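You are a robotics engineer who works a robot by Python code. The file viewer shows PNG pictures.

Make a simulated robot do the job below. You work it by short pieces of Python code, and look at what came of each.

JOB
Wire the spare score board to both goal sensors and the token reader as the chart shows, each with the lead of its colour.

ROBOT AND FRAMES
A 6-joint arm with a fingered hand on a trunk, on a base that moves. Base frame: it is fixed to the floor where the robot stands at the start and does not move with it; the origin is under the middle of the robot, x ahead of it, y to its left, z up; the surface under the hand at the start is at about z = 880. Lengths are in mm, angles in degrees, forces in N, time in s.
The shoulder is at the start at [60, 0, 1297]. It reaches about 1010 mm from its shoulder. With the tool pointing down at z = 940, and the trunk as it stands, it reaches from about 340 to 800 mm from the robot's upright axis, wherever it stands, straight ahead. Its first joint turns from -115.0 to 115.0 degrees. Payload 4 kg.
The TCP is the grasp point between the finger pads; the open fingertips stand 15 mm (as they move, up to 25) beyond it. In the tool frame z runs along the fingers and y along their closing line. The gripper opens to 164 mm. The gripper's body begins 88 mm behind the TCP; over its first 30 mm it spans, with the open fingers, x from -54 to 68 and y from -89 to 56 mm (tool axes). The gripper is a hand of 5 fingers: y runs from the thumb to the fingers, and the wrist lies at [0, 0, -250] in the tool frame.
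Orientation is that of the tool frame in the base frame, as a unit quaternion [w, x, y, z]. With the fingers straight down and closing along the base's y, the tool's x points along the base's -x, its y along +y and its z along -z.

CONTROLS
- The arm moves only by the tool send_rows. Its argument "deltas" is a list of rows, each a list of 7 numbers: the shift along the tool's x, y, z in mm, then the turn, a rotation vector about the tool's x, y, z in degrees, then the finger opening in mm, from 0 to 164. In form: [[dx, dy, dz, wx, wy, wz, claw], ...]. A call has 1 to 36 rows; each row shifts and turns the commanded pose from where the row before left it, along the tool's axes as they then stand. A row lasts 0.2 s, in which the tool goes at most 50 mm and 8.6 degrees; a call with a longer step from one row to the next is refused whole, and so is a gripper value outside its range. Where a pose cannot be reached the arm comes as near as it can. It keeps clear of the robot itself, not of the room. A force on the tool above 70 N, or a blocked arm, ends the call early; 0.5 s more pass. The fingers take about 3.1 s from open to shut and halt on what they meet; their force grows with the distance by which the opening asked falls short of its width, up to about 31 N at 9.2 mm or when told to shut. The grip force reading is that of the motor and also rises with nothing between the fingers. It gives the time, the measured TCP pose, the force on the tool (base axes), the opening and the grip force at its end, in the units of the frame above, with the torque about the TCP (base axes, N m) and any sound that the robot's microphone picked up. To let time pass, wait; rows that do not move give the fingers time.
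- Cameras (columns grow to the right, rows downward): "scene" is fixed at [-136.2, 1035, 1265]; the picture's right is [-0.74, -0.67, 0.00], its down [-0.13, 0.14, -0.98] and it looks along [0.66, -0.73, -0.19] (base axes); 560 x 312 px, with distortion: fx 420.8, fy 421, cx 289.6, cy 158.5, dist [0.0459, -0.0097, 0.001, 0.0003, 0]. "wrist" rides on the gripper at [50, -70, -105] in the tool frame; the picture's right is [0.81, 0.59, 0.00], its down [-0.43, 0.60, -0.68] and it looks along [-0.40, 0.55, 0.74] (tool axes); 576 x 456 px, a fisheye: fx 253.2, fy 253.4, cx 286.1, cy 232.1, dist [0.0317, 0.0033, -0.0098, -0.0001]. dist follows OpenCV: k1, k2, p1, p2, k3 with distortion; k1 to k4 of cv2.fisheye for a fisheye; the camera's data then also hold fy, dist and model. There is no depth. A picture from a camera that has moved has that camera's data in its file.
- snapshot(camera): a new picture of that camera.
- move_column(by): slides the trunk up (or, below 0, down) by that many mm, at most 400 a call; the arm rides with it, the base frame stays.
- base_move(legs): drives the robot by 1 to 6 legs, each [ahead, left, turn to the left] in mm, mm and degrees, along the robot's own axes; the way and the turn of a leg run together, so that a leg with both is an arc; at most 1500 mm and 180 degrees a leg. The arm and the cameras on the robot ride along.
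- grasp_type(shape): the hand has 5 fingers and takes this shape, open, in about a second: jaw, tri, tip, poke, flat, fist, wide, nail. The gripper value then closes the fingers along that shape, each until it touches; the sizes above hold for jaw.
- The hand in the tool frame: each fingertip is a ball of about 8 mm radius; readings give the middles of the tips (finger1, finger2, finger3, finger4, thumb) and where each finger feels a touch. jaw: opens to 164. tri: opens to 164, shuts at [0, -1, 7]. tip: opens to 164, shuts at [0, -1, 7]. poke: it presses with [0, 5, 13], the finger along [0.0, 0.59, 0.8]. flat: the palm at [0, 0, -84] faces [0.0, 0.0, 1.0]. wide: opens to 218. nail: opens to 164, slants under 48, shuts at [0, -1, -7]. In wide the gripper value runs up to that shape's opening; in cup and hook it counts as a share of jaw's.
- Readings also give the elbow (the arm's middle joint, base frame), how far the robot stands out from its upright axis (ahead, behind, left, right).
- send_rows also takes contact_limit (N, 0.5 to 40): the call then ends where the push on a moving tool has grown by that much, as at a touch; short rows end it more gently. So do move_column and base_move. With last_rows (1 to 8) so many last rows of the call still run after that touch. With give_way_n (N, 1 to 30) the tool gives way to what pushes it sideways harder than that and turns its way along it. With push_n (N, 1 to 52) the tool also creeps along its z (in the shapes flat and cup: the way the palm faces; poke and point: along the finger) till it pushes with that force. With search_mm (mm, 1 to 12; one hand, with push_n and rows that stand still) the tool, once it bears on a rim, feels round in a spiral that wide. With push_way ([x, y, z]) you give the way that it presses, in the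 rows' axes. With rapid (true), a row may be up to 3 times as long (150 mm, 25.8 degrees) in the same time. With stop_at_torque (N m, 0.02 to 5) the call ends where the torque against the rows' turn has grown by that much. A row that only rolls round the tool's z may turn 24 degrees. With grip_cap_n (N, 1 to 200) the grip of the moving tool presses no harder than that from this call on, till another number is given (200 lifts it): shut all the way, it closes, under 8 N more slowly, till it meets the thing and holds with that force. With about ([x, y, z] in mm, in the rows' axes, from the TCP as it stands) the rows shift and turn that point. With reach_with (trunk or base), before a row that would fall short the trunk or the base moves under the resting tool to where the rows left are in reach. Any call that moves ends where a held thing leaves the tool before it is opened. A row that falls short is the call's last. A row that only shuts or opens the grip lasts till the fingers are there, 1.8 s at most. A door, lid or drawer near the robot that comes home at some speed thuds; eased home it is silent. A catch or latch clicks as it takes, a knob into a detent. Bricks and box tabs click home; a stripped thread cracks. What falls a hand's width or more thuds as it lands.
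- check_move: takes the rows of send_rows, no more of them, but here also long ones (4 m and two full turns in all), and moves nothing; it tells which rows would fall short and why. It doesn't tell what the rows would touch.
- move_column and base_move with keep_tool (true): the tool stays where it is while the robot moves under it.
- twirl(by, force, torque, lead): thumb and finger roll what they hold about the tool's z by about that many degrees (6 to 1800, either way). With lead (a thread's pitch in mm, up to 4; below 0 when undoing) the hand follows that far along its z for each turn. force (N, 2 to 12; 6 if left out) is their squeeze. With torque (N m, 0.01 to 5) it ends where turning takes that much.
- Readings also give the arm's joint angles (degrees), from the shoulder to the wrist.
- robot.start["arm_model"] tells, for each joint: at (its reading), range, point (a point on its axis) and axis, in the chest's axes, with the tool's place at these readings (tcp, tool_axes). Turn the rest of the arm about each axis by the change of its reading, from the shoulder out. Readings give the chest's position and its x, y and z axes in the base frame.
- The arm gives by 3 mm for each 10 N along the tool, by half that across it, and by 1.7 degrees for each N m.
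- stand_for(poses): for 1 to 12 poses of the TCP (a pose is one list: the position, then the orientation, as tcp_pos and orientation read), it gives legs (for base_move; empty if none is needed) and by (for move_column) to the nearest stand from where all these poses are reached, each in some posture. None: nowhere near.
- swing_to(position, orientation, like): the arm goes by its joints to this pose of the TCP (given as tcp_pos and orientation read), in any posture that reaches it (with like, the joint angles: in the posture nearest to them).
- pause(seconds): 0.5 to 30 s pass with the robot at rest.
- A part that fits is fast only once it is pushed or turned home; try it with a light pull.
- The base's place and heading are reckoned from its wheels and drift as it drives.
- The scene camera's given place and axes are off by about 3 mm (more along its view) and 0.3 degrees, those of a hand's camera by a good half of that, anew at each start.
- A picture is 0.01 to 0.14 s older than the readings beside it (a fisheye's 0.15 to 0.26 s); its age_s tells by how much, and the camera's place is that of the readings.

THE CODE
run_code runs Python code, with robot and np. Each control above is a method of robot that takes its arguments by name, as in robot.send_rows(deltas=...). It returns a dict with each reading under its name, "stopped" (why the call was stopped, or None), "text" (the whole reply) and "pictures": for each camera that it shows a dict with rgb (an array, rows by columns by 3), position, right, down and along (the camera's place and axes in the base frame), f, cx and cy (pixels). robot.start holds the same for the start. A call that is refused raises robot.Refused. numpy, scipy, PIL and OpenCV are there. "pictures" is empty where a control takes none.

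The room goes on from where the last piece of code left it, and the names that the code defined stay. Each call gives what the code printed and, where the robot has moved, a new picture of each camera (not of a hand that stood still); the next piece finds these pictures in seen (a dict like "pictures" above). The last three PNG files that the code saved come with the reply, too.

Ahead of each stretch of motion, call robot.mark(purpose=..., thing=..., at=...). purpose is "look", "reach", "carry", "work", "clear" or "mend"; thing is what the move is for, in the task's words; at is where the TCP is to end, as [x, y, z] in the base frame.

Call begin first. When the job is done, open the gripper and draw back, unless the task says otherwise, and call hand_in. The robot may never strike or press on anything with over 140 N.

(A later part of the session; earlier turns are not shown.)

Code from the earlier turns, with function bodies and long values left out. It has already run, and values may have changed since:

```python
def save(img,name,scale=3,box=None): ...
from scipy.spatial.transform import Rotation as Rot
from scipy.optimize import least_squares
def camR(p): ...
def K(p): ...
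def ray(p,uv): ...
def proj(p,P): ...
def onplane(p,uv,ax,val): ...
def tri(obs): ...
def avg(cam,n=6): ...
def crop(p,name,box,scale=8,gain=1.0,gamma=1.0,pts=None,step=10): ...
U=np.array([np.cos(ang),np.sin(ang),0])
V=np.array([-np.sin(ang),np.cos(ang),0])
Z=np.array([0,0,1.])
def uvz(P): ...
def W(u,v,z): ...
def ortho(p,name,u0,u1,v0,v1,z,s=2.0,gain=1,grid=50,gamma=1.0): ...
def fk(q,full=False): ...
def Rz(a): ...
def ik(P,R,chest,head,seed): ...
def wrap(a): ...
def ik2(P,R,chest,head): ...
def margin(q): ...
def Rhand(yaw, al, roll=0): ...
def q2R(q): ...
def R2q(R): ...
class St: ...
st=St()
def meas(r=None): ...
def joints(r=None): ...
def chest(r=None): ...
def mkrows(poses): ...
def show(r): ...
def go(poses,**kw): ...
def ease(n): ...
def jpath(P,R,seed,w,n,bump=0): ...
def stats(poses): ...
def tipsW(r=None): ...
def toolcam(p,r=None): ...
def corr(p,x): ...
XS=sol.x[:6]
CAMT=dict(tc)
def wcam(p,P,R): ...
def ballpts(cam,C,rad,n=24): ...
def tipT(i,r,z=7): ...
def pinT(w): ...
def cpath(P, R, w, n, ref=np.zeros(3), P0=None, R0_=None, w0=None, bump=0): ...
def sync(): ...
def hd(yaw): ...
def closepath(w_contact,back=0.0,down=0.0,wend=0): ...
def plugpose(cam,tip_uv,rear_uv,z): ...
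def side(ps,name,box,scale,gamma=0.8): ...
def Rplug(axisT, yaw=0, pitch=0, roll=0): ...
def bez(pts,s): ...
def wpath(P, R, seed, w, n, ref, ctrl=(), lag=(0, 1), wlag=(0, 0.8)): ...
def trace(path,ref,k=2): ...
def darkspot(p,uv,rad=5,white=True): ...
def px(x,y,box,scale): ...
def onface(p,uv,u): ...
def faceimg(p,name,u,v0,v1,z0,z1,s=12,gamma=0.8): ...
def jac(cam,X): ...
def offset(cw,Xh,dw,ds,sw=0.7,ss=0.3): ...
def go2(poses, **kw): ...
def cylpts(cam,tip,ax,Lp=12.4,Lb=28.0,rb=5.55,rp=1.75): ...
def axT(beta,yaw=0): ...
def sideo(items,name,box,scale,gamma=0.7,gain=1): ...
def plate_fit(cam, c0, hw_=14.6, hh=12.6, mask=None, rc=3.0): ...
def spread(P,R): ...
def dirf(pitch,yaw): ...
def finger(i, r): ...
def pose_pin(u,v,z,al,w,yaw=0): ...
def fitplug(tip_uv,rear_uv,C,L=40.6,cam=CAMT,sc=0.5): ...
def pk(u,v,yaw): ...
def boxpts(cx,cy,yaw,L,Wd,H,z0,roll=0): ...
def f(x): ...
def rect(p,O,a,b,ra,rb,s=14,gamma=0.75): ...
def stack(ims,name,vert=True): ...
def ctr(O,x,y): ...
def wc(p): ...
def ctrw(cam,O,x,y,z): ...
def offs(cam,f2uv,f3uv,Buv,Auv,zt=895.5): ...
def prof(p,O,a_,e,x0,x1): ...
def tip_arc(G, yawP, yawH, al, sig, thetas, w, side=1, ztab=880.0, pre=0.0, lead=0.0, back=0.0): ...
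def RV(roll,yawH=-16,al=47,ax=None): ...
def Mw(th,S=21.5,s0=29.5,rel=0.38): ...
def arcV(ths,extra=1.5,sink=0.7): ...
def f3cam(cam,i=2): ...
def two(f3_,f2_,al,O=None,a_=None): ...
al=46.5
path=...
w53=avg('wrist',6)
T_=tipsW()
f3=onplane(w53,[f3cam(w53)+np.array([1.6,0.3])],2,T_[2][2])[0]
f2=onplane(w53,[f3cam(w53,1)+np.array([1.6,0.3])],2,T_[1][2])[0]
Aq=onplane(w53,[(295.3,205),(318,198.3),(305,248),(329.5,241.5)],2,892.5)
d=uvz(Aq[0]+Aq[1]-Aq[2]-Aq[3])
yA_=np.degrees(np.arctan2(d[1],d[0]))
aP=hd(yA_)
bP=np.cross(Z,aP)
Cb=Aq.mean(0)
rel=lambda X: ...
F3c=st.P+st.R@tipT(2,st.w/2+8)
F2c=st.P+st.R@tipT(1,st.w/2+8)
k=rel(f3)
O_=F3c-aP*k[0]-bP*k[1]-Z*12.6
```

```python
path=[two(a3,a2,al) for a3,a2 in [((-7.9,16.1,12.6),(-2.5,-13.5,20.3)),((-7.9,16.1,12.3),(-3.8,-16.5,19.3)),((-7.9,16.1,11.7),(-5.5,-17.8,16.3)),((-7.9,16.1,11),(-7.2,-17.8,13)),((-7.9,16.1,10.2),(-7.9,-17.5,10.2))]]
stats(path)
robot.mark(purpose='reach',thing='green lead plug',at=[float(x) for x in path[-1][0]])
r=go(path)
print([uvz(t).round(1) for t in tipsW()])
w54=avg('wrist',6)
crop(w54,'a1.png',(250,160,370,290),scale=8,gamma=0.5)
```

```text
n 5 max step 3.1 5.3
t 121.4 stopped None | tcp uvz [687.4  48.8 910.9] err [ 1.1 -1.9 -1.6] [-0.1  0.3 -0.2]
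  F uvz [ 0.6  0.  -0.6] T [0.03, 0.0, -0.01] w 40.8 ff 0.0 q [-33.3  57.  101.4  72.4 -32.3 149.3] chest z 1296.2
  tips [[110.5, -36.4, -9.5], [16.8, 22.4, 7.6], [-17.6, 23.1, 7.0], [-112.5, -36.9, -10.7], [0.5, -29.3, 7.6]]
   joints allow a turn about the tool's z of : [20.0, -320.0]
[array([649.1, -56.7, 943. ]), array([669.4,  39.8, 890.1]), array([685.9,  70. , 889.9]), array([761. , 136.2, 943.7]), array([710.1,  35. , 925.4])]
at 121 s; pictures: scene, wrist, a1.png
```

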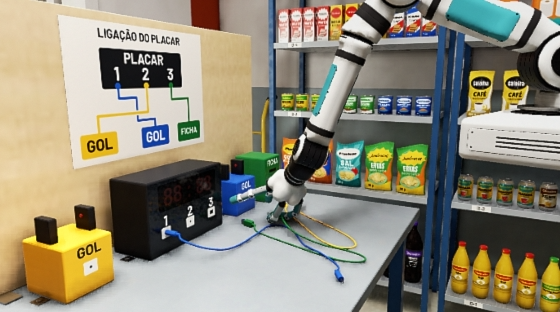

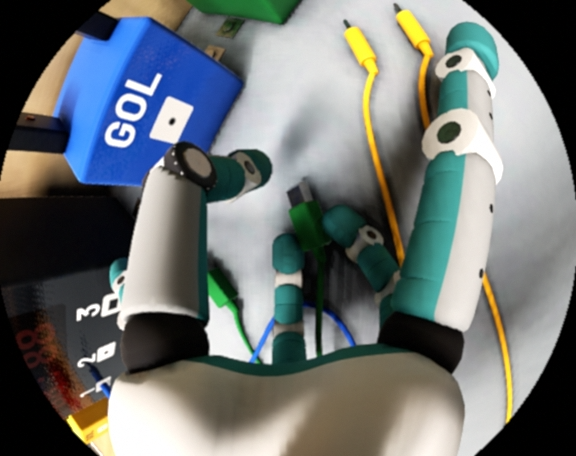

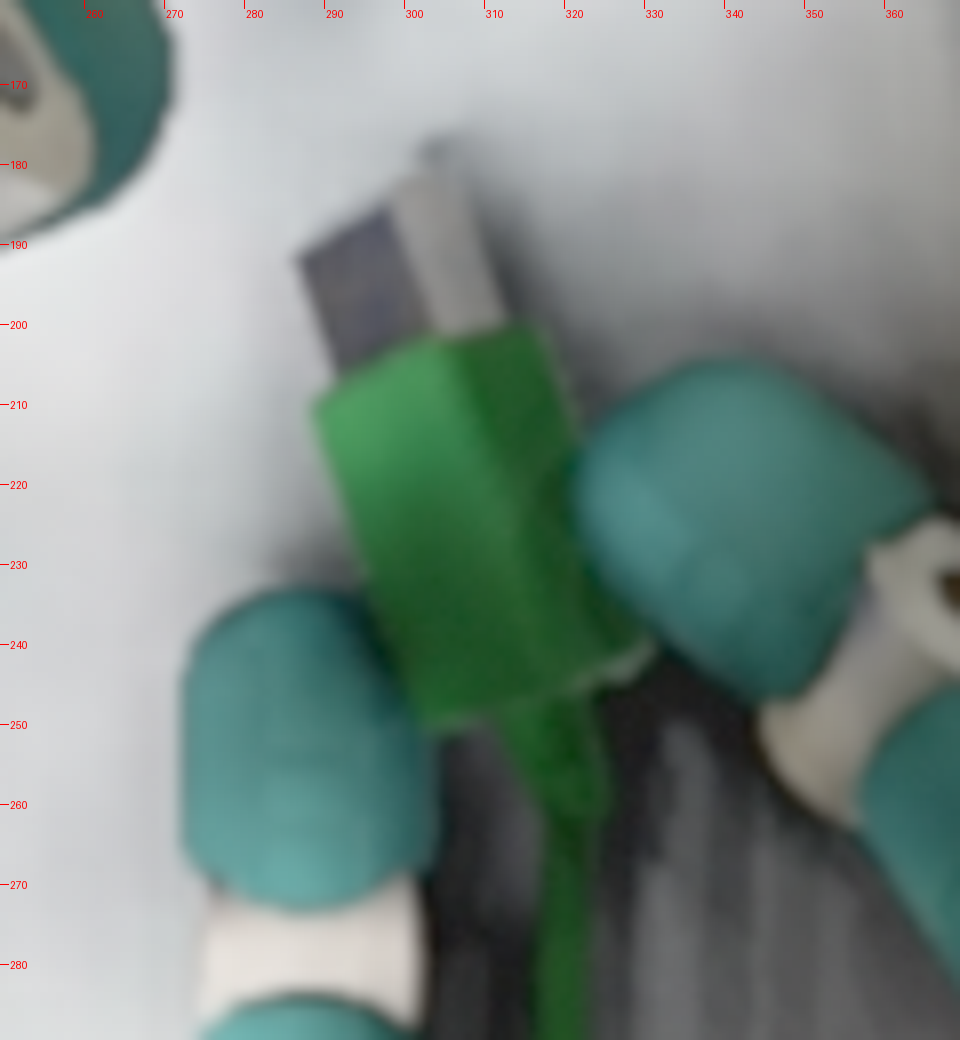

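```python
path=[two(a3,a2,al) for a3,a2 in [((-7.9,16.1,10.2),(-7.9,-17.5,13.5)),((-7.9,16.1,10.2),(-7.9,-16.5,16.5)),((-7.9,15.3,10.2),(-7.9,-14.5,16.5)),((-7.9,14.8,10.3),(-7.9,-14.2,15.5)),((-7.9,14.5,10.5),(-7.9,-14.2,12.5)),((-7.9,14,11),(-7.9,-14,10.2))]]
stats(path); print([round(p[2],1) for p in path])
r=go(path+[path[-1]])
print([uvz(t).round(1) for t in tipsW()])
w55=avg('wrist',6)
crop(w55,'a1.png',(250,160,370,290),scale=8,gamma=0.5)
```

```text
n 6 max step 2.7 6.2
[np.float64(41.4), np.float64(40.5), np.float64(35.8), np.float64(34.1), np.float64(32.9), np.float64(31.6)]
t 123.3 stopped None | tcp uvz [683.8  50.7 909.4] err [-0.2 -1.6 -0.9] [-0.1  0.3 -0.3]
  F uvz [ 0.  -0.2  0. ] T [-0.01, -0.04, 0.01] w 31.4 ff 0.0 q [-33.1  56.9 102.4  68.8 -31.8 153.8] chest z 1296.2
  tips [[104.7, -34.7, -3.4], [14.8, 16.5, 6.1], [-15.4, 17.4, 6.2], [-104.9, -33.4, -4.1], [0.1, -20.0, 4.9]]
   touch : [None, [7.6, 17.7, 7.1], [-8.4, 16.9, 5.2], None, None]
   joints allow a turn about the tool's z of : [20.0, -320.0]
[array([650.5, -51.9, 932.9]), array([669.8,  42.2, 893.3]), array([684.5,  68.6, 893.4]), array([755. , 129.8, 938. ]), array([699.1,  41.3, 919.5])]
at 123 s; pictures: scene, wrist, a1.png
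```

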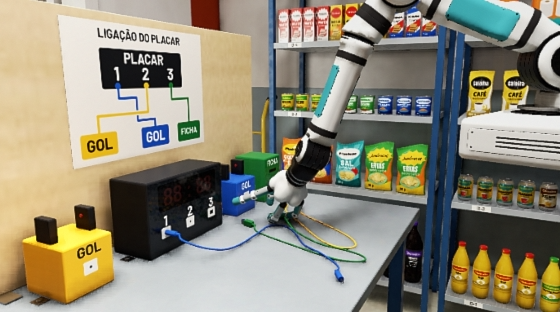

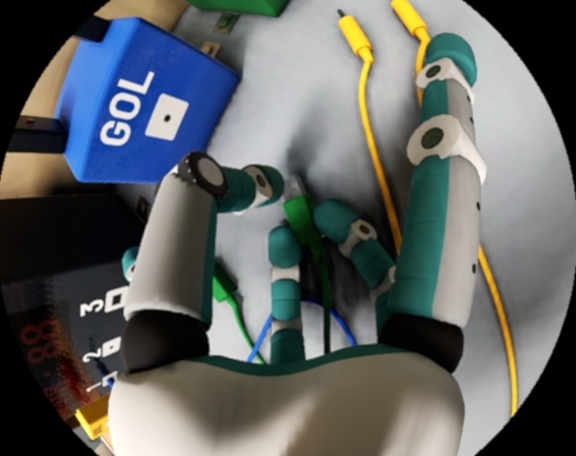

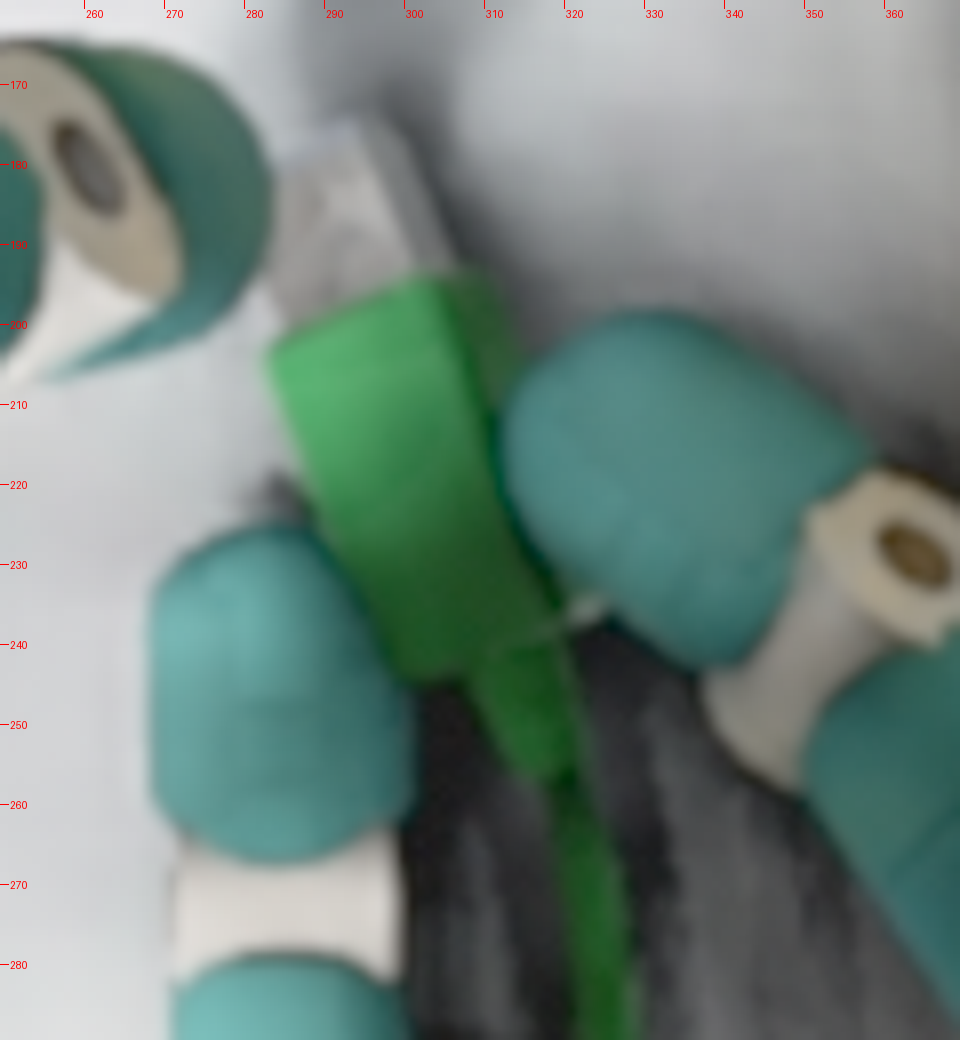

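```python
def gframe(x):
    # x: shoulder centre (3), beta, yaw, roll  (tool frame); returns origin, axis, left, up
    ax=axT(x[3],x[4]); lf=np.array([-1.,0,0]); lf=lf-ax*(lf@ax); lf/=np.linalg.norm(lf); up=np.cross(ax,lf)
    Q=Rot.from_rotvec(ax*np.radians(x[5])).as_matrix(); return np.array(x[:3]),ax,Q@lf,Q@up
GP={'FL':(0,7,6.1),'FR':(0,-7,6.1),'RL':(-26.7,7,6.1),'RR':(-26.7,-7,6.1),'FRb':(0,-7,-6.1),'RRb':(-26.7,-7,-6.1),'NR':(10.5,-5.1,4),'NL':(10.5,5.1,4),'N0R':(0,-5.1,4),'N0L':(0,5.1,4),'REL':(-36.5,0,0),'NRb':(10.5,-5.1,-4),'N0Rb':(0,-5.1,-4)}
def gpt(x,p):
    o,ax,lf,up=gframe(x); return o+ax*p[0]+lf*p[1]+up*p[2]
def gfit(obs,tips=None,x0=(0,0,20,46,0,0),hz=(2.5,1.5)):
    tips=np.array(st.r['fingertips']) if tips is None else tips; M=(tips[1]+tips[2])/2+np.array([0.8,0.5,0])*0
    def f(x):
        o,ax,lf,up=gframe(x)
        return np.r_[np.concatenate([(proj(CAMT,gpt(x,GP[k]))[0]-uv)/0.8 for k,uv in obs.items()]),(M-o)@lf/1.0,((M-o)@up-hz[0])/hz[1]]
    s=least_squares(f,x0); o,ax,lf,up=gframe(s.x)
    print('shoulder',s.x[:3].round(1),'beta,yaw,roll',s.x[3:].round(1),'cost',round(s.cost,1),'sd',np.sqrt(np.diag(np.linalg.inv(s.jac.T@s.jac))).round(1),'pinch rel',[round(float((M-o)@e),1) for e in (ax,lf,up)])
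    return s.x
xg=gfit({'FL':(282.7,203.5),'FR':(304,194),'RL':(299.5,245.3),'RR':(319.5,238.5),'FRb':(310,193),'RRb':(326,235),'NR':(293.5,175.5),'N0R':(301,194),'N0L':(286,200),'REL':(318.5,257)})
print(gframe(xg))
Pm,Rm=meas(); o,ax,lf,up=gframe(xg); print('world axis',uvz(Rm@ax).round(2),'left',uvz(Rm@lf).round(2),'shoulder',uvz(Pm+Rm@o).round(1))
s55=corr(avg('scene',10),XS); crop(s55,'a2.png',(250,195,300,235),scale=20,gamma=0.5,pts=np.vstack([proj(s55,Pm+Rm@gpt(xg,GP[k])) for k in ('NL','FL','RL')]))
```

```text
shoulder [ 4.4  2.7 18.4] beta,yaw,roll [50.8  6.9 -2.9] cost 16.0 sd [0.4 0.7 0.9 2.  0.9 2.1] pinch rel [-19.2, 2.4, 0.6]
(array([ 4.43854173,  2.71905026, 18.36760856]), array([ 0.11974035, -0.76971137,  0.62706192]), array([-0.99157614, -0.06129971,  0.11410131]), array([-0.04938636, -0.63544217, -0.77056748]))
world axis [ 0.79 -0.6   0.07] left [ 0.61  0.79 -0.02] shoulder [690.9  41.8 894. ]
at 123 s; pictures: a2.png
```

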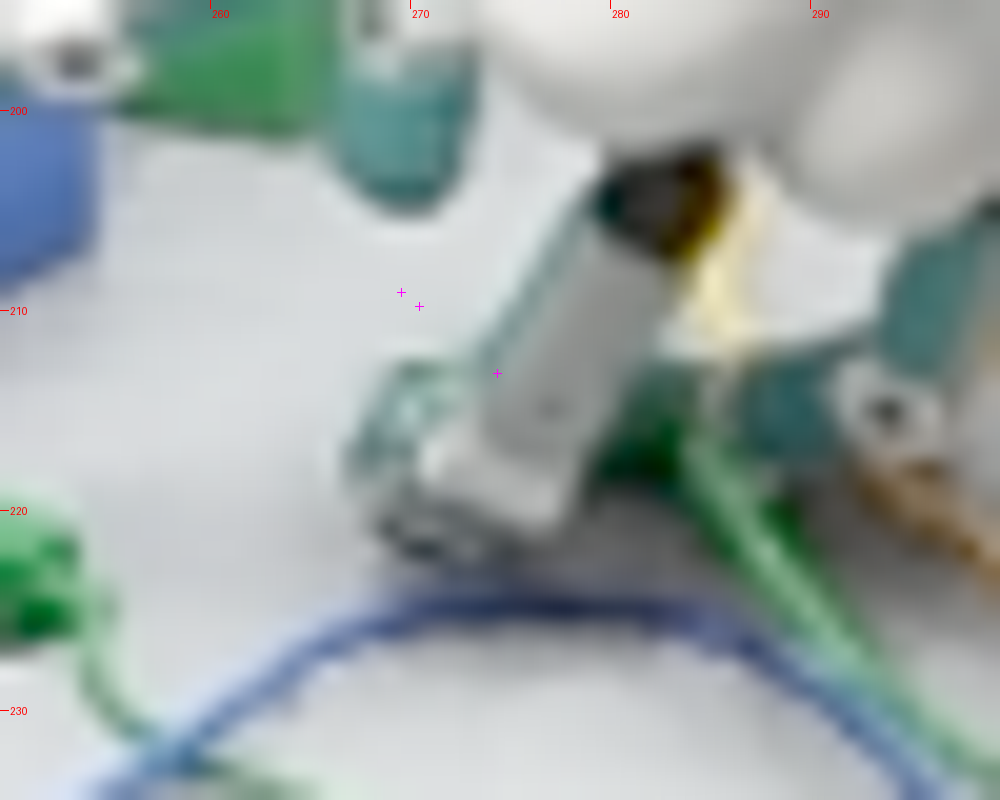

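```python
T_=tipsW(); print(proj(s55,T_[2]).round(1),proj(s55,T_[4]).round(1), 'wrist',proj(CAMT,np.array(st.r['fingertips'])[1:3]).round(1))
obs55={'FL':(282.7,203.5),'FR':(304,194),'RL':(299.5,245.3),'RR':(319.5,238.5),'FRb':(310,193),'RRb':(326,235),'NR':(293.5,175.5),'N0R':(301,194),'N0L':(286,200),'REL':(318.5,257)}
xg=gfit(obs55,hz=(3,0.3))
for zz in (892.5,895):
    Aq=onplane(w55,[obs55[k] for k in ('FL','FR','RL','RR')],2,zz); print(zz,[uvz(x).round(1) for x in Aq],np.linalg.norm(Aq[0]-Aq[1]).round(1),np.linalg.norm(Aq[2]-Aq[3]).round(1),np.linalg.norm(Aq[0]-Aq[2]).round(1),np.linalg.norm(Aq[1]-Aq[3]).round(1))
print(uvz(w55['position']).round(1),uvz(w53['position']).round(1),uvz(w54['position']).round(1))
```

```text
[[270.1 214.8]] [[270.2 202.3]] wrist [[325.6 217.5]
 [283.9 240.6]]
shoulder [ 3.8  4.  20.2] beta,yaw,roll [50.9  6.9 -3.8] cost 19.1 sd [0.3 0.5 0.6 2.1 0.9 2.2] pinch rel [-19.3, 1.6, 2.8]
892.5 [array([696.5,  49.5, 892.5]), array([687.7,  37.6, 892.5]), array([674.1,  64.8, 892.5]), array([666. ,  54.3, 892.5])] 14.9 13.3 27.2 27.4
895 [array([695.5,  48.9, 895. ]), array([686.8,  37.1, 895. ]), array([673.4,  63.9, 895. ]), array([665.5,  53.5, 895. ])] 14.6 13.1 26.7 26.9
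[ 638.9   15.1 1030.8] [ 664.6   44.  1046.7] [ 642.8   19.5 1033.7]
at 123 s; pictures: none, as the robot has not moved
```

```python
tips=np.array(st.r['fingertips']); MT=(tips[1]+tips[2])/2+np.array([1.0,0,0])
c0_,h0_=chest()
for hz in (1297,1150,1050):
  for yw,al_ in [(5,34),(5,20),(2,20),(0,20)]:
    R_=Rhand(yw,al_); P_=W(760,200,930)-R_@MT; c_=c0_.copy(); c_[2]=hz
    q=ik(P_,R_,c_,h0_,np.array([-40,70,80,30,-45,165.]))[0]; print(hz,yw,al_,q.round(0),round(margin(q)))
```

```text
1297 5 34 [-37.  61.  93.  27. -32. 167.] 5
1297 5 20 [-38.  66.  95.  21. -52. 173.] -1
1297 2 20 [-40.  67.  94.  26. -52. 171.] 1
1297 0 20 [-41.  67.  93.  30. -52. 170.] 2
1150 5 34 [-37.  42. 101.  38. -23. 153.] 19
1150 5 20 [-38.  46. 106.  25. -43. 168.] 4
1150 2 20 [-40.  46. 105.  31. -44. 165.] 7
1150 0 20 [-41.  46. 104.  34. -44. 163.] 9
1050 5 34 [-37.  31. 102.  61. -16. 129.] 43
1050 5 20 [-38.  33. 109.  30. -34. 160.] 12
1050 2 20 [-40.  33. 108.  37. -36. 156.] 16
1050 0 20 [-41.  34. 107.  42. -36. 153.] 19
at 123 s; pictures: none, as the robot has not moved
```

```python
R1=Rhand(4,35); A=st.P+st.R@MT; B=W(736,199,922); rv=Rot.from_matrix(R1@st.R.T).as_rotvec(); R0_=st.R.copy(); wG=st.w
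path=[]
for s_ in ease(11):
    t=np.clip((s_-0.08)/0.87,0,1); R_=Rot.from_rotvec(rv*t).as_matrix()@R0_
    path.append((bez([A,A+Z*45,B-U*35+Z*22-V*40,B],s_)-R_@MT,R_,wG))
stats(path); trace(path,MT,1)
print(robot.check_move(deltas=mkrows(path))['text'][:200])
robot.mark(purpose='carry',thing='green lead plug to socket 3',at=[float(x) for x in path[-1][0]])
r=go(path)
r=robot.move_column(by=-190,keep_tool=True); st.r=r; show(r)
w56=avg('wrist',8)
crop(w56,'a1.png',(220,110,370,270),scale=6,gamma=0.6)
s56=corr(avg('scene',10),XS); crop(s56,'a2.png',(180,180,300,250),scale=8,gamma=0.6)
```

```text
n 11 max step 25.3 5.0
[677.  56. 897.] dip 46.0 yaw -28.0 roll -2.0 f1 [644. -56. 943.] f4 [757. 140. 950.] 32
[677.  58. 905.] dip 46.0 yaw -28.0 roll -2.0 f1 [645. -54. 951.] f4 [757. 143. 958.] 32
[680.  67. 916.] dip 45.0 yaw -24.0 roll -2.0 f1 [654. -47. 963.] f4 [751. 157. 970.] 32
[684.  82. 925.] dip 43.0 yaw -19.0 roll -2.0 f1 [666. -33. 972.] f4 [746. 178. 980.] 32
[690. 102. 931.] dip 42.0 yaw -14.0 roll -2.0 f1 [680. -14. 979.] f4 [743. 203. 986.] 32
[697. 124. 934.] dip 40.0 yaw -10.0 roll -2.0 f1 [696.   8. 983.] f4 [740. 230. 990.] 32
[706. 147. 934.] dip 38.0 yaw -5.0 roll -1.0 f1 [713.  32. 985.] f4 [739. 257. 990.] 32
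[717. 169. 932.] dip 37.0 yaw -1.0 roll -1.0 f1 [732.  56. 984.] f4 [739. 282. 987.] 32
[727. 187. 927.] dip 35.0 yaw 3.0 roll -0.0 f1 [749.  75. 980.] f4 [739. 301. 981.] 32
[734. 196. 923.] dip 35.0 yaw 4.0 roll -0.0 f1 [758.  85. 977.] f4 [742. 311. 977.] 32
[736. 199. 922.] dip 35.0 yaw 4.0 roll -0.0 f1 [761.  88. 976.] f4 [745. 314. 976.] 32
every row is in reach
fingertips at the last pose, as now bent (base frame): [[710.0, 299.0, 969.0], [659.0, 377.0, 917.0], [648.0, 405.0, 918.0], [637.0, 500.0, 971.0], [677.0, 399.0, 955.0]]
t 126.0 stopped None | tcp uvz [739.6 200.3 937.7] err [-1.   0.3 -1.7] [-0.   0.  -0.1]
  F uvz [-0.2  0.8  0.2] T [0.03, 0.01, -0.02] w 31.3 ff 0.0 q [-38.6  59.7  97.4  28.3 -34.  167.2] chest z 1296.2
  tips [[111.8, -35.7, -8.7], [14.4, 19.4, 6.9], [-14.5, 19.7, 6.4], [-112.9, -35.1, -10.7], [-0.2, -23.0, 6.5]]
   touch : [None, [7.2, 18.5, 6.4], [-8.5, 19.8, 7.4], None, None]
   joints allow a turn about the tool's z of : [0.0, -340.0]
t 129.2 stopped None | tcp uvz [739.6 199.9 938. ] err [-1.1 -0.1 -1.4] [ 0.1  0.  -0.1]
  F uvz [-0.6 -0.6 -0.4] T [0.04, -0.01, -0.01] w 31.9 ff 0.1 q [-38.5  35.  106.3  46.8 -21.2 146.4] chest z 1107.4
  tips [[111.8, -35.7, -8.7], [14.4, 19.4, 6.8], [-13.6, 18.1, 6.9], [-112.9, -35.1, -10.7], [-0.2, -23.0, 6.5]]
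   touch : [None, [7.9, 18.9, 6.7], [-8.5, 20.5, 5.9], None, None]
at 129 s; pictures: scene, wrist, a1.png, a2.png
```

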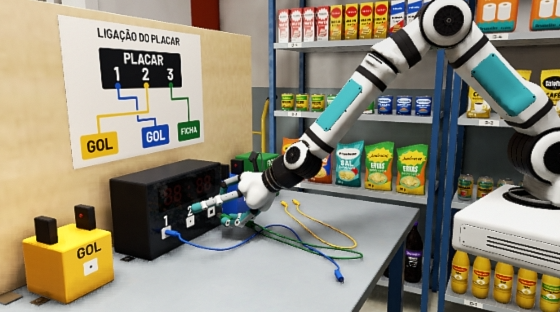

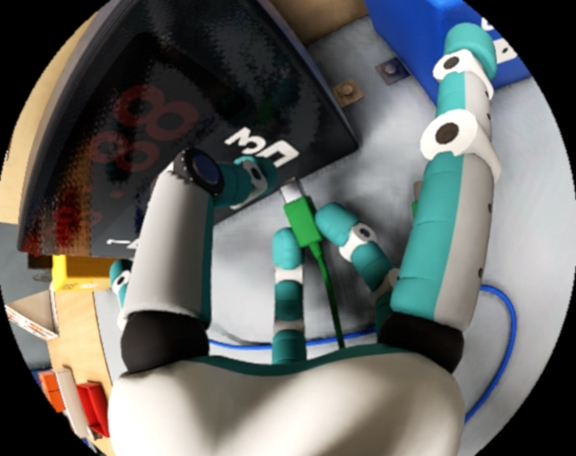

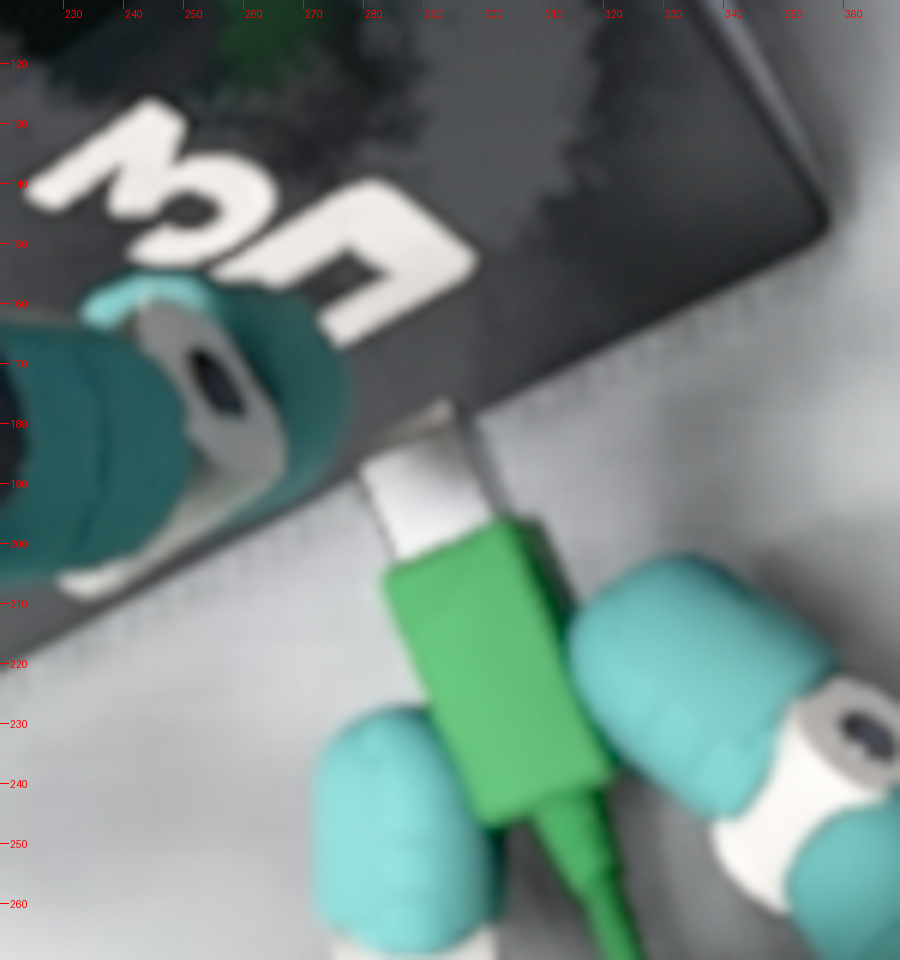

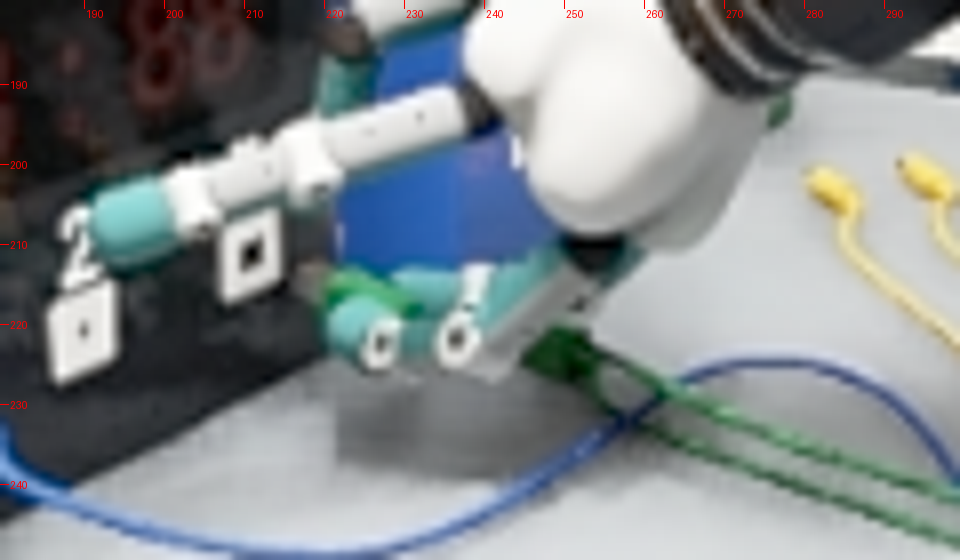

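```python
crop(w56,'a1.png',(250,130,335,265),scale=8,gamma=0.8,step=5)
s56=corr(avg('scene',20),XS); crop(s56,'a2.png',(203,202,238,228),scale=28,gamma=0.55,step=2)
print(uvz(w56['position']).round(1)); 
X=onface(w56,[(278,149.8),(285.2,155),(281.5,138.5),(300,152.7)],785); print([uvz(x).round(1) for x in X])
print(uvz(onface(s56,[(210.9,211.4)],785)[0]).round(1))
```

```text
[ 697.7  147.  1054.9]
[array([785. , 195.3, 931. ]), array([785. , 195.3, 921.8]), array([785. , 187.8, 939.1]), array([785. , 187.3, 915.4])]
[785.  197.3 925.8]
at 129 s; pictures: a1.png, a2.png
```

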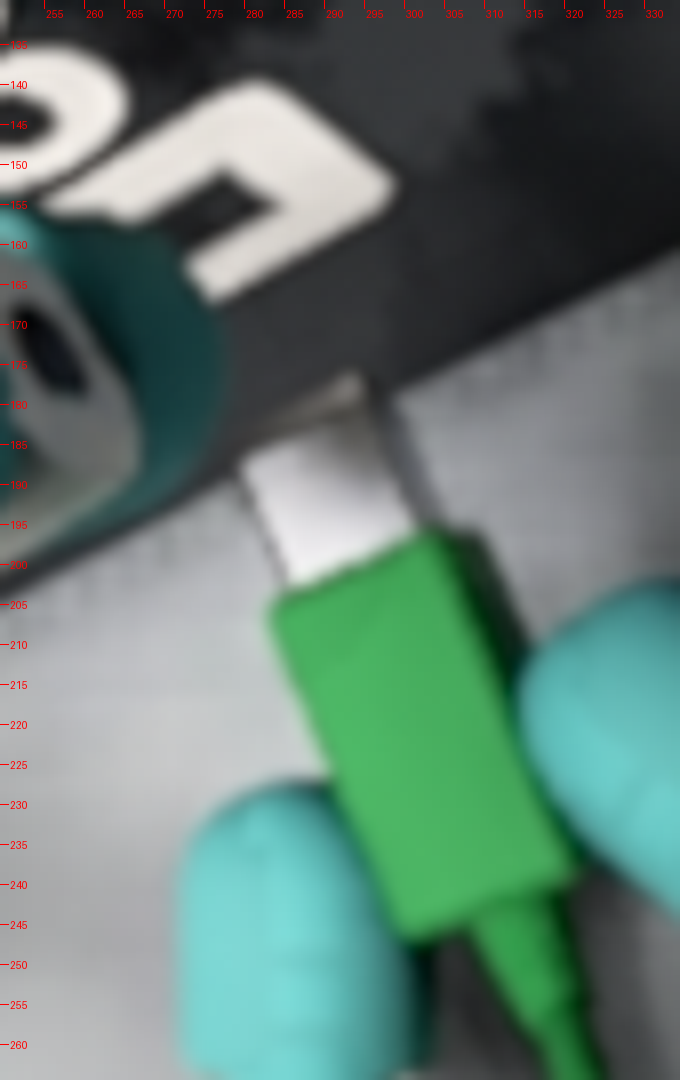

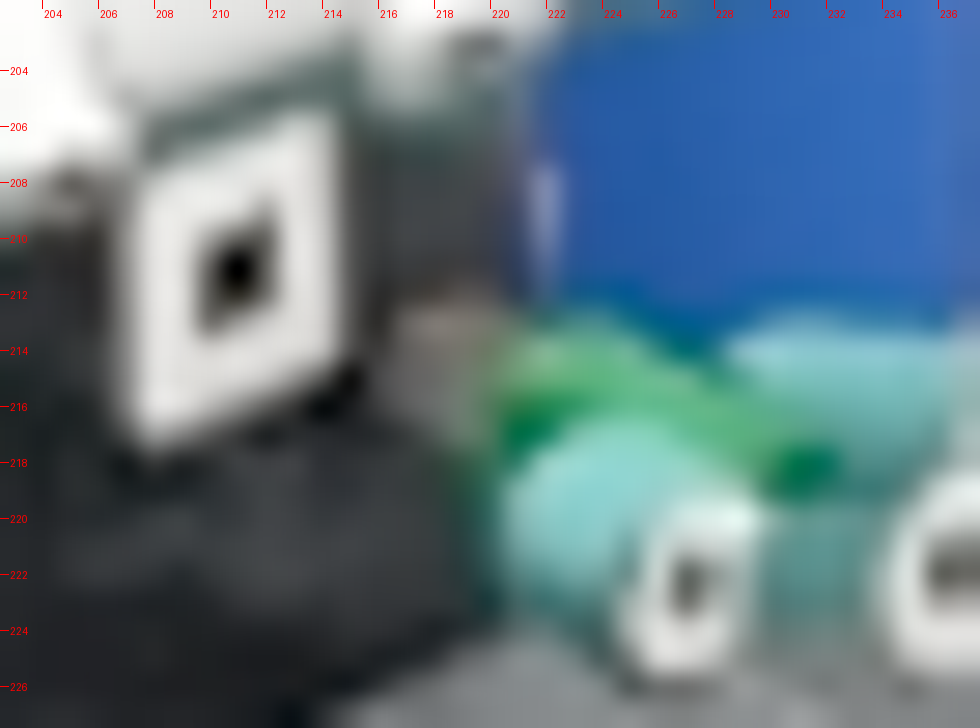

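```python
GP.update({'NLm':(12,5.1,0),'NT':(6,0,4),'FL':(0,7.1,6.1),'FR':(0,-7.1,6.1),'RL':(-27,7.1,6.1),'RR':(-27,-7.1,6.1),'NR':(9.3,-5.1,4),'NL':(9.3,5.1,4),'NRt':(12,-5.1,2.2)})
def gfit2(wp,obs,Hw,sp,sobs,hs_,x0=(3,5,21,48,5,0)):
    Pm,Rm=meas(); Rc=np.array([wp['right'],wp['down'],wp['along']]).T@np.linalg.inv(np.array([CAMT['right'],CAMT['down'],CAMT['along']]).T); Pc=wp['position']-Rc@CAMT['position']
    ds=np.array(hs_)-proj(sp,Hw)[0]; tips=np.array(st.r['fingertips']); M=(tips[1]+tips[2])/2
    def f(x):
        o,ax,lf,up=gframe(x)
        e=[(proj(CAMT,gpt(x,GP[k]))[0]-uv)/0.8 for k,uv in obs.items()]+[(proj(sp,Pc+Rc@gpt(x,GP[k]))[0]+ds-uv)/0.5 for k,uv in sobs.items()]
        return np.r_[np.concatenate(e),(M-o)@lf/1.0,((M-o)@up-2.5)/2]
    s=least_squares(f,x0); o,ax,lf,up=gframe(s.x)
    print('shoulder',s.x[:3].round(1),'beta,yaw,roll',s.x[3:].round(1),'cost',round(s.cost,1),'sd',np.sqrt(np.diag(np.linalg.inv(s.jac.T@s.jac))).round(1),'pinch rel',[round(float((M-o)@e),1) for e in (ax,lf,up)])
    a_=uvz(Rc@ax); print('world yaw',np.degrees(np.arctan2(a_[1],a_[0])).round(1),'pitch',np.degrees(np.arcsin(a_[2])).round(1),'roll',np.degrees(np.arcsin((Rc@lf)[2])).round(1),'hole - tip',uvz(Hw-(Pc+Rc@(o+12*ax))).round(1))
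    return s.x,Hw-(Pc+Rc@(o+12*ax))
H3=W(785,201.8,926.8)
xg,dH=gfit2(w56,{'FL':(282.8,205),'FR':(303.5,195.3),'RL':(300,247.8),'RR':(321,239.5),'FRb':(309.5,196),'NR':(295.3,179.8),'NL':(279.3,187.3),'NRt':(294,176),'N0R':(301.5,196),'N0L':(285.7,202.7),'REL':(319.5,258)},H3,s56,
   {'NT':(218.3,213.2),'NLm':(215.7,215),'FL':(220.3,215.3),'FR':(223.5,213),'RR':(231.3,216.7)},(210.9,211.4))
```

```text
shoulder [ 2.   6.3 22.3] beta,yaw,roll [48.2  4.7  0.1] cost 39.0 sd [0.3 0.3 0.4 1.5 0.7 2.3] pinch rel [-19.7, -0.0, 3.2]
world yaw -1.0 pitch 12.9 roll 1.2 hole - tip [18.8  2.9  4.9]
at 129 s; pictures: none, as the robot has not moved
```

```python
o,ax,lf,up=gframe(xg); TT=o+12*ax; T0=st.P+st.R@TT; R0_=st.R.copy(); R1=Rhand(4.5,28); rv=Rot.from_matrix(R1@R0_.T).as_rotvec()
T1=T0+dH-U*8.5-Z*2.5; path=[]
for s_,w_ in [(0.15,28),(0.45,25),(0.75,22),(0.95,22),(1,22)]:
    R_=Rot.from_rotvec(rv*s_).as_matrix()@R0_; path.append((T0+(T1-T0)*s_-R_@TT,R_,w_))
robot.mark(purpose='carry',thing='green lead plug to socket 3',at=[float(x) for x in path[-1][0]])
r=go(path+[path[-1]]*2)
w57=avg('wrist',10); crop(w57,'a1.png',(250,130,335,265),scale=8,gamma=0.8,step=5)
s57=corr(avg('scene',16),XS); crop(s57,'a2.png',(203,202,238,228),scale=28,gamma=0.55,step=2)
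```

```text
t 131.2 stopped stopped in row 7: the held thing left the tool; the commanded pose is now the measured one | tcp uvz [751.  201.5 937.4] err [ 1.7 -1.1 -1. ] [ 0.1  0.3 -0.2]
  F uvz [-0.2  0.5  0.6] T [0.01, 0.0, 0.03] w 20.4 ff 0.1 q [-38.7  37.6 107.2  34.3 -29.9 158.6] chest z 1107.7
  tips [[112.5, -37.0, -10.8], [13.7, 18.8, 9.5], [-14.2, 18.6, 9.6], [-111.1, -35.8, -10.9], [0.1, -18.9, 7.6]]
   mean force : [0.09, 0.12, 0.32]
   touch : [None, [7.5, 19.2, 8.2], [-7.7, 18.5, 9.2], None, None]
   joints allow a turn about the tool's z of : [10.0, -330.0]
   stopped in row 7 : the held thing left the tool; the commanded pose is now the measured one
at 133 s; pictures: scene, wrist, a1.png, a2.png
```

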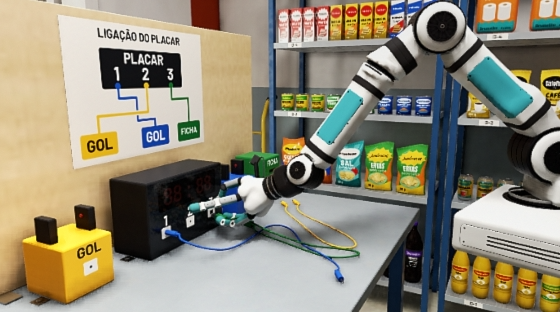

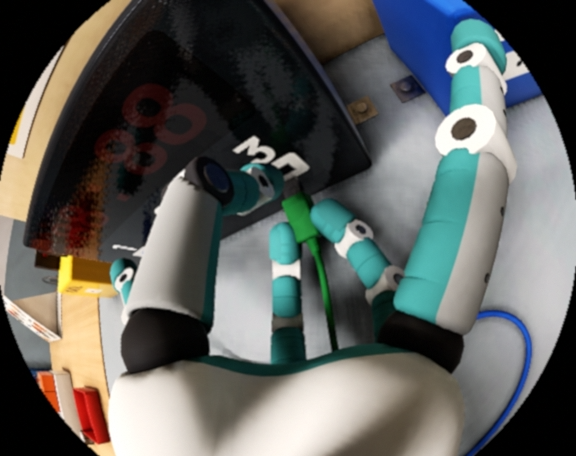

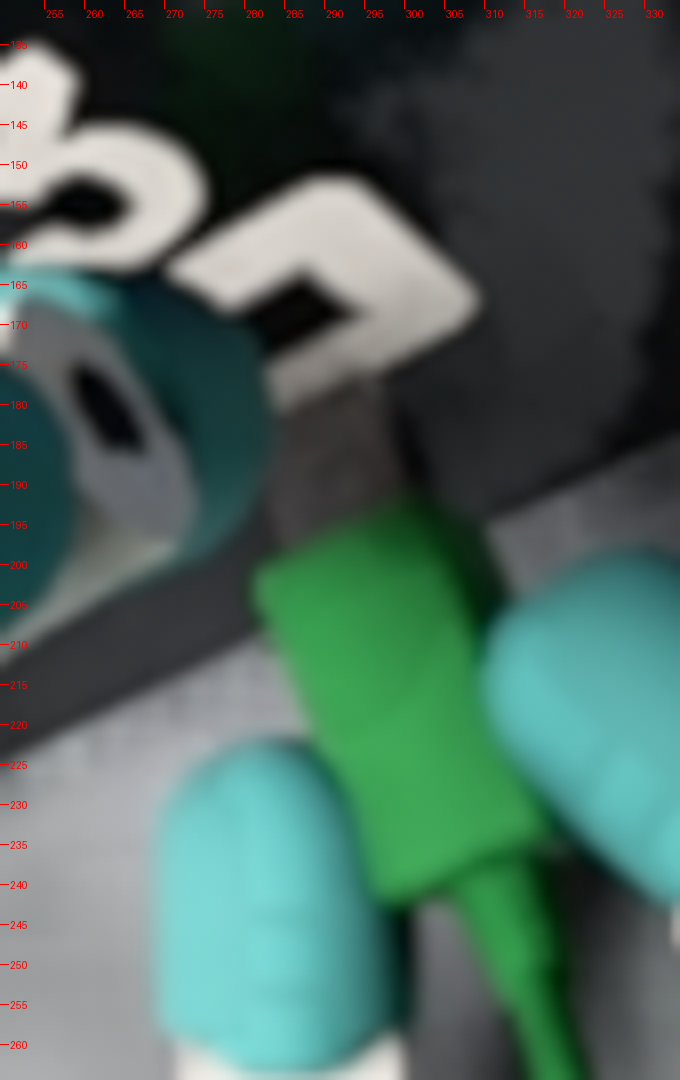

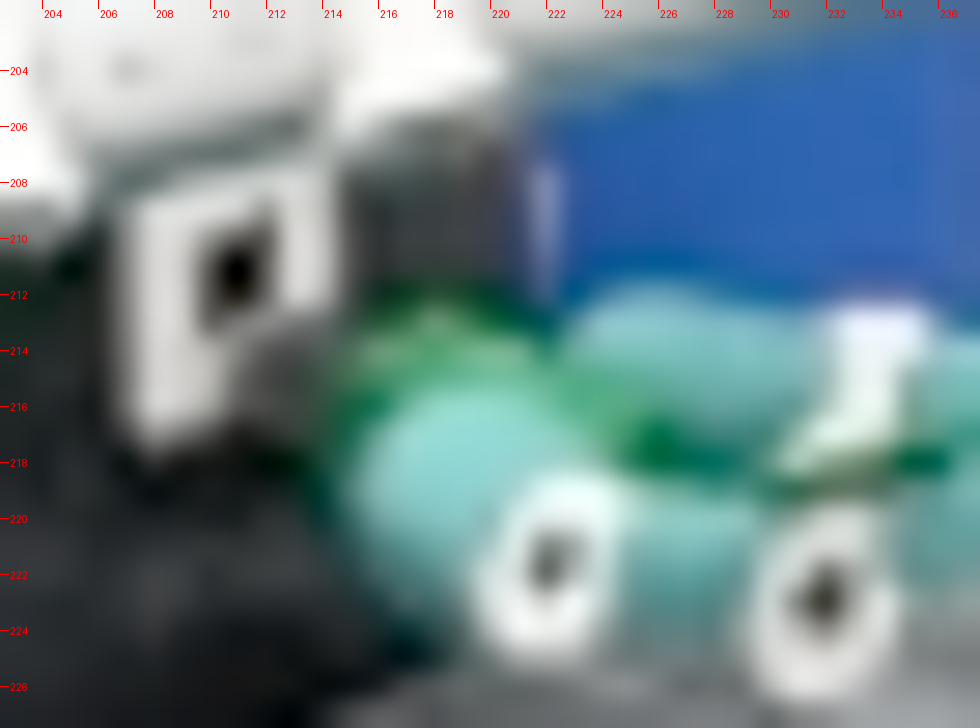

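```python
X=onface(w57,[(287.3,163.2),(295.3,168.7),(291,150.5),(310.3,167)],785); print([uvz(x).round(1) for x in X])
H3=W(785,(uvz(X[0])[1]+uvz(X[1])[1])/4+(uvz(X[2])[1]+uvz(X[3])[1])/4+10.4,np.mean([x[2] for x in X]))
print(uvz(H3).round(1))
xg,dH=gfit2(w57,{'FL':(280.8,201.5),'FR':(301.5,191.5),'RL':(297,243),'RR':(318.5,233.7),'NRt':(295.5,176),'N0R':(300,192.5),'N0L':(284.3,199),'REL':(316.5,253)},H3,s57,
   {'NT':(213,213.2),'NLm':(210.7,215.5),'FL':(214.8,214.5),'FR':(218.5,211.8)},(210.9,211.4),x0=xg)
crop(w57,'a1.png',(260,155,330,225),scale=14,gamma=0.45,step=5,pts=proj(CAMT,np.array([gpt(xg,GP[k]) for k in GP])))
```

```text
[array([785. , 195.5, 933.2]), array([785. , 194.9, 924.5]), array([785. , 187.7, 941.7]), array([785. , 187.1, 918.5])]
[785.  201.7 929.5]
shoulder [ 1.8  5.6 24.4] beta,yaw,roll [42.6  4.   0.8] cost 14.9 sd [0.4 0.3 0.5 2.1 0.9 3.1] pinch rel [-19.9, 0.7, 0.4]
world yaw 0.1 pitch 14.4 roll 1.9 hole - tip [ 4.1 -0.4  6.7]
at 133 s; pictures: a1.png
```

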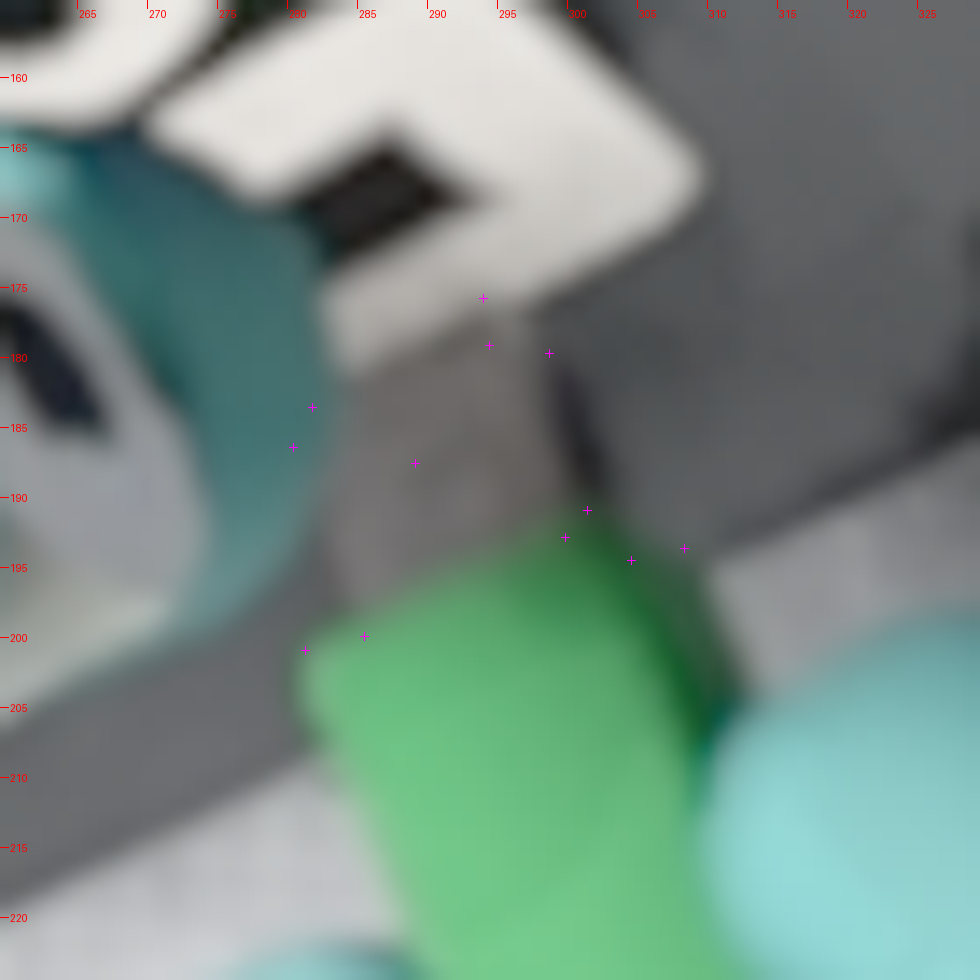

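```python
st.w=22
P1=st.P+Z*6.5+U*2.0-V*0.3
robot.mark(purpose='work',thing='green lead plug into socket 3',at=[float(x) for x in P1+U*13])
r=go([(st.P+Z*3.5+U*0.5,st.R,22),(P1,st.R,22)])
w58=avg('wrist',10); crop(w58,'a1.png',(260,155,330,225),scale=14,gamma=0.45,step=5)
s58=corr(avg('scene',16),XS); crop(s58,'a2.png',(203,202,238,228),scale=28,gamma=0.55,step=2)
```

```text
t 133.5 stopped None | tcp uvz [752.2 200.3 942.9] err [-0.8 -0.9 -1. ] [-0.2 -0.1 -0. ]
  F uvz [-0.6  0.3 -0.2] T [0.0, -0.03, -0.03] w 21.6 ff 0.0 q [-38.7  36.9 107.   35.  -29.2 157.7] chest z 1107.7
  tips [[113.0, -37.0, -10.4], [12.9, 16.0, 7.0], [-12.7, 15.5, 7.0], [-113.5, -36.7, -11.1], [0.1, -18.9, 7.6]]
   touch : [None, [7.7, 15.2, 7.3], [-8.2, 15.0, 6.9], None, None]
   joints allow a turn about the tool's z of : [10.0, -330.0]
at 133 s; pictures: scene, wrist, a1.png, a2.png
```

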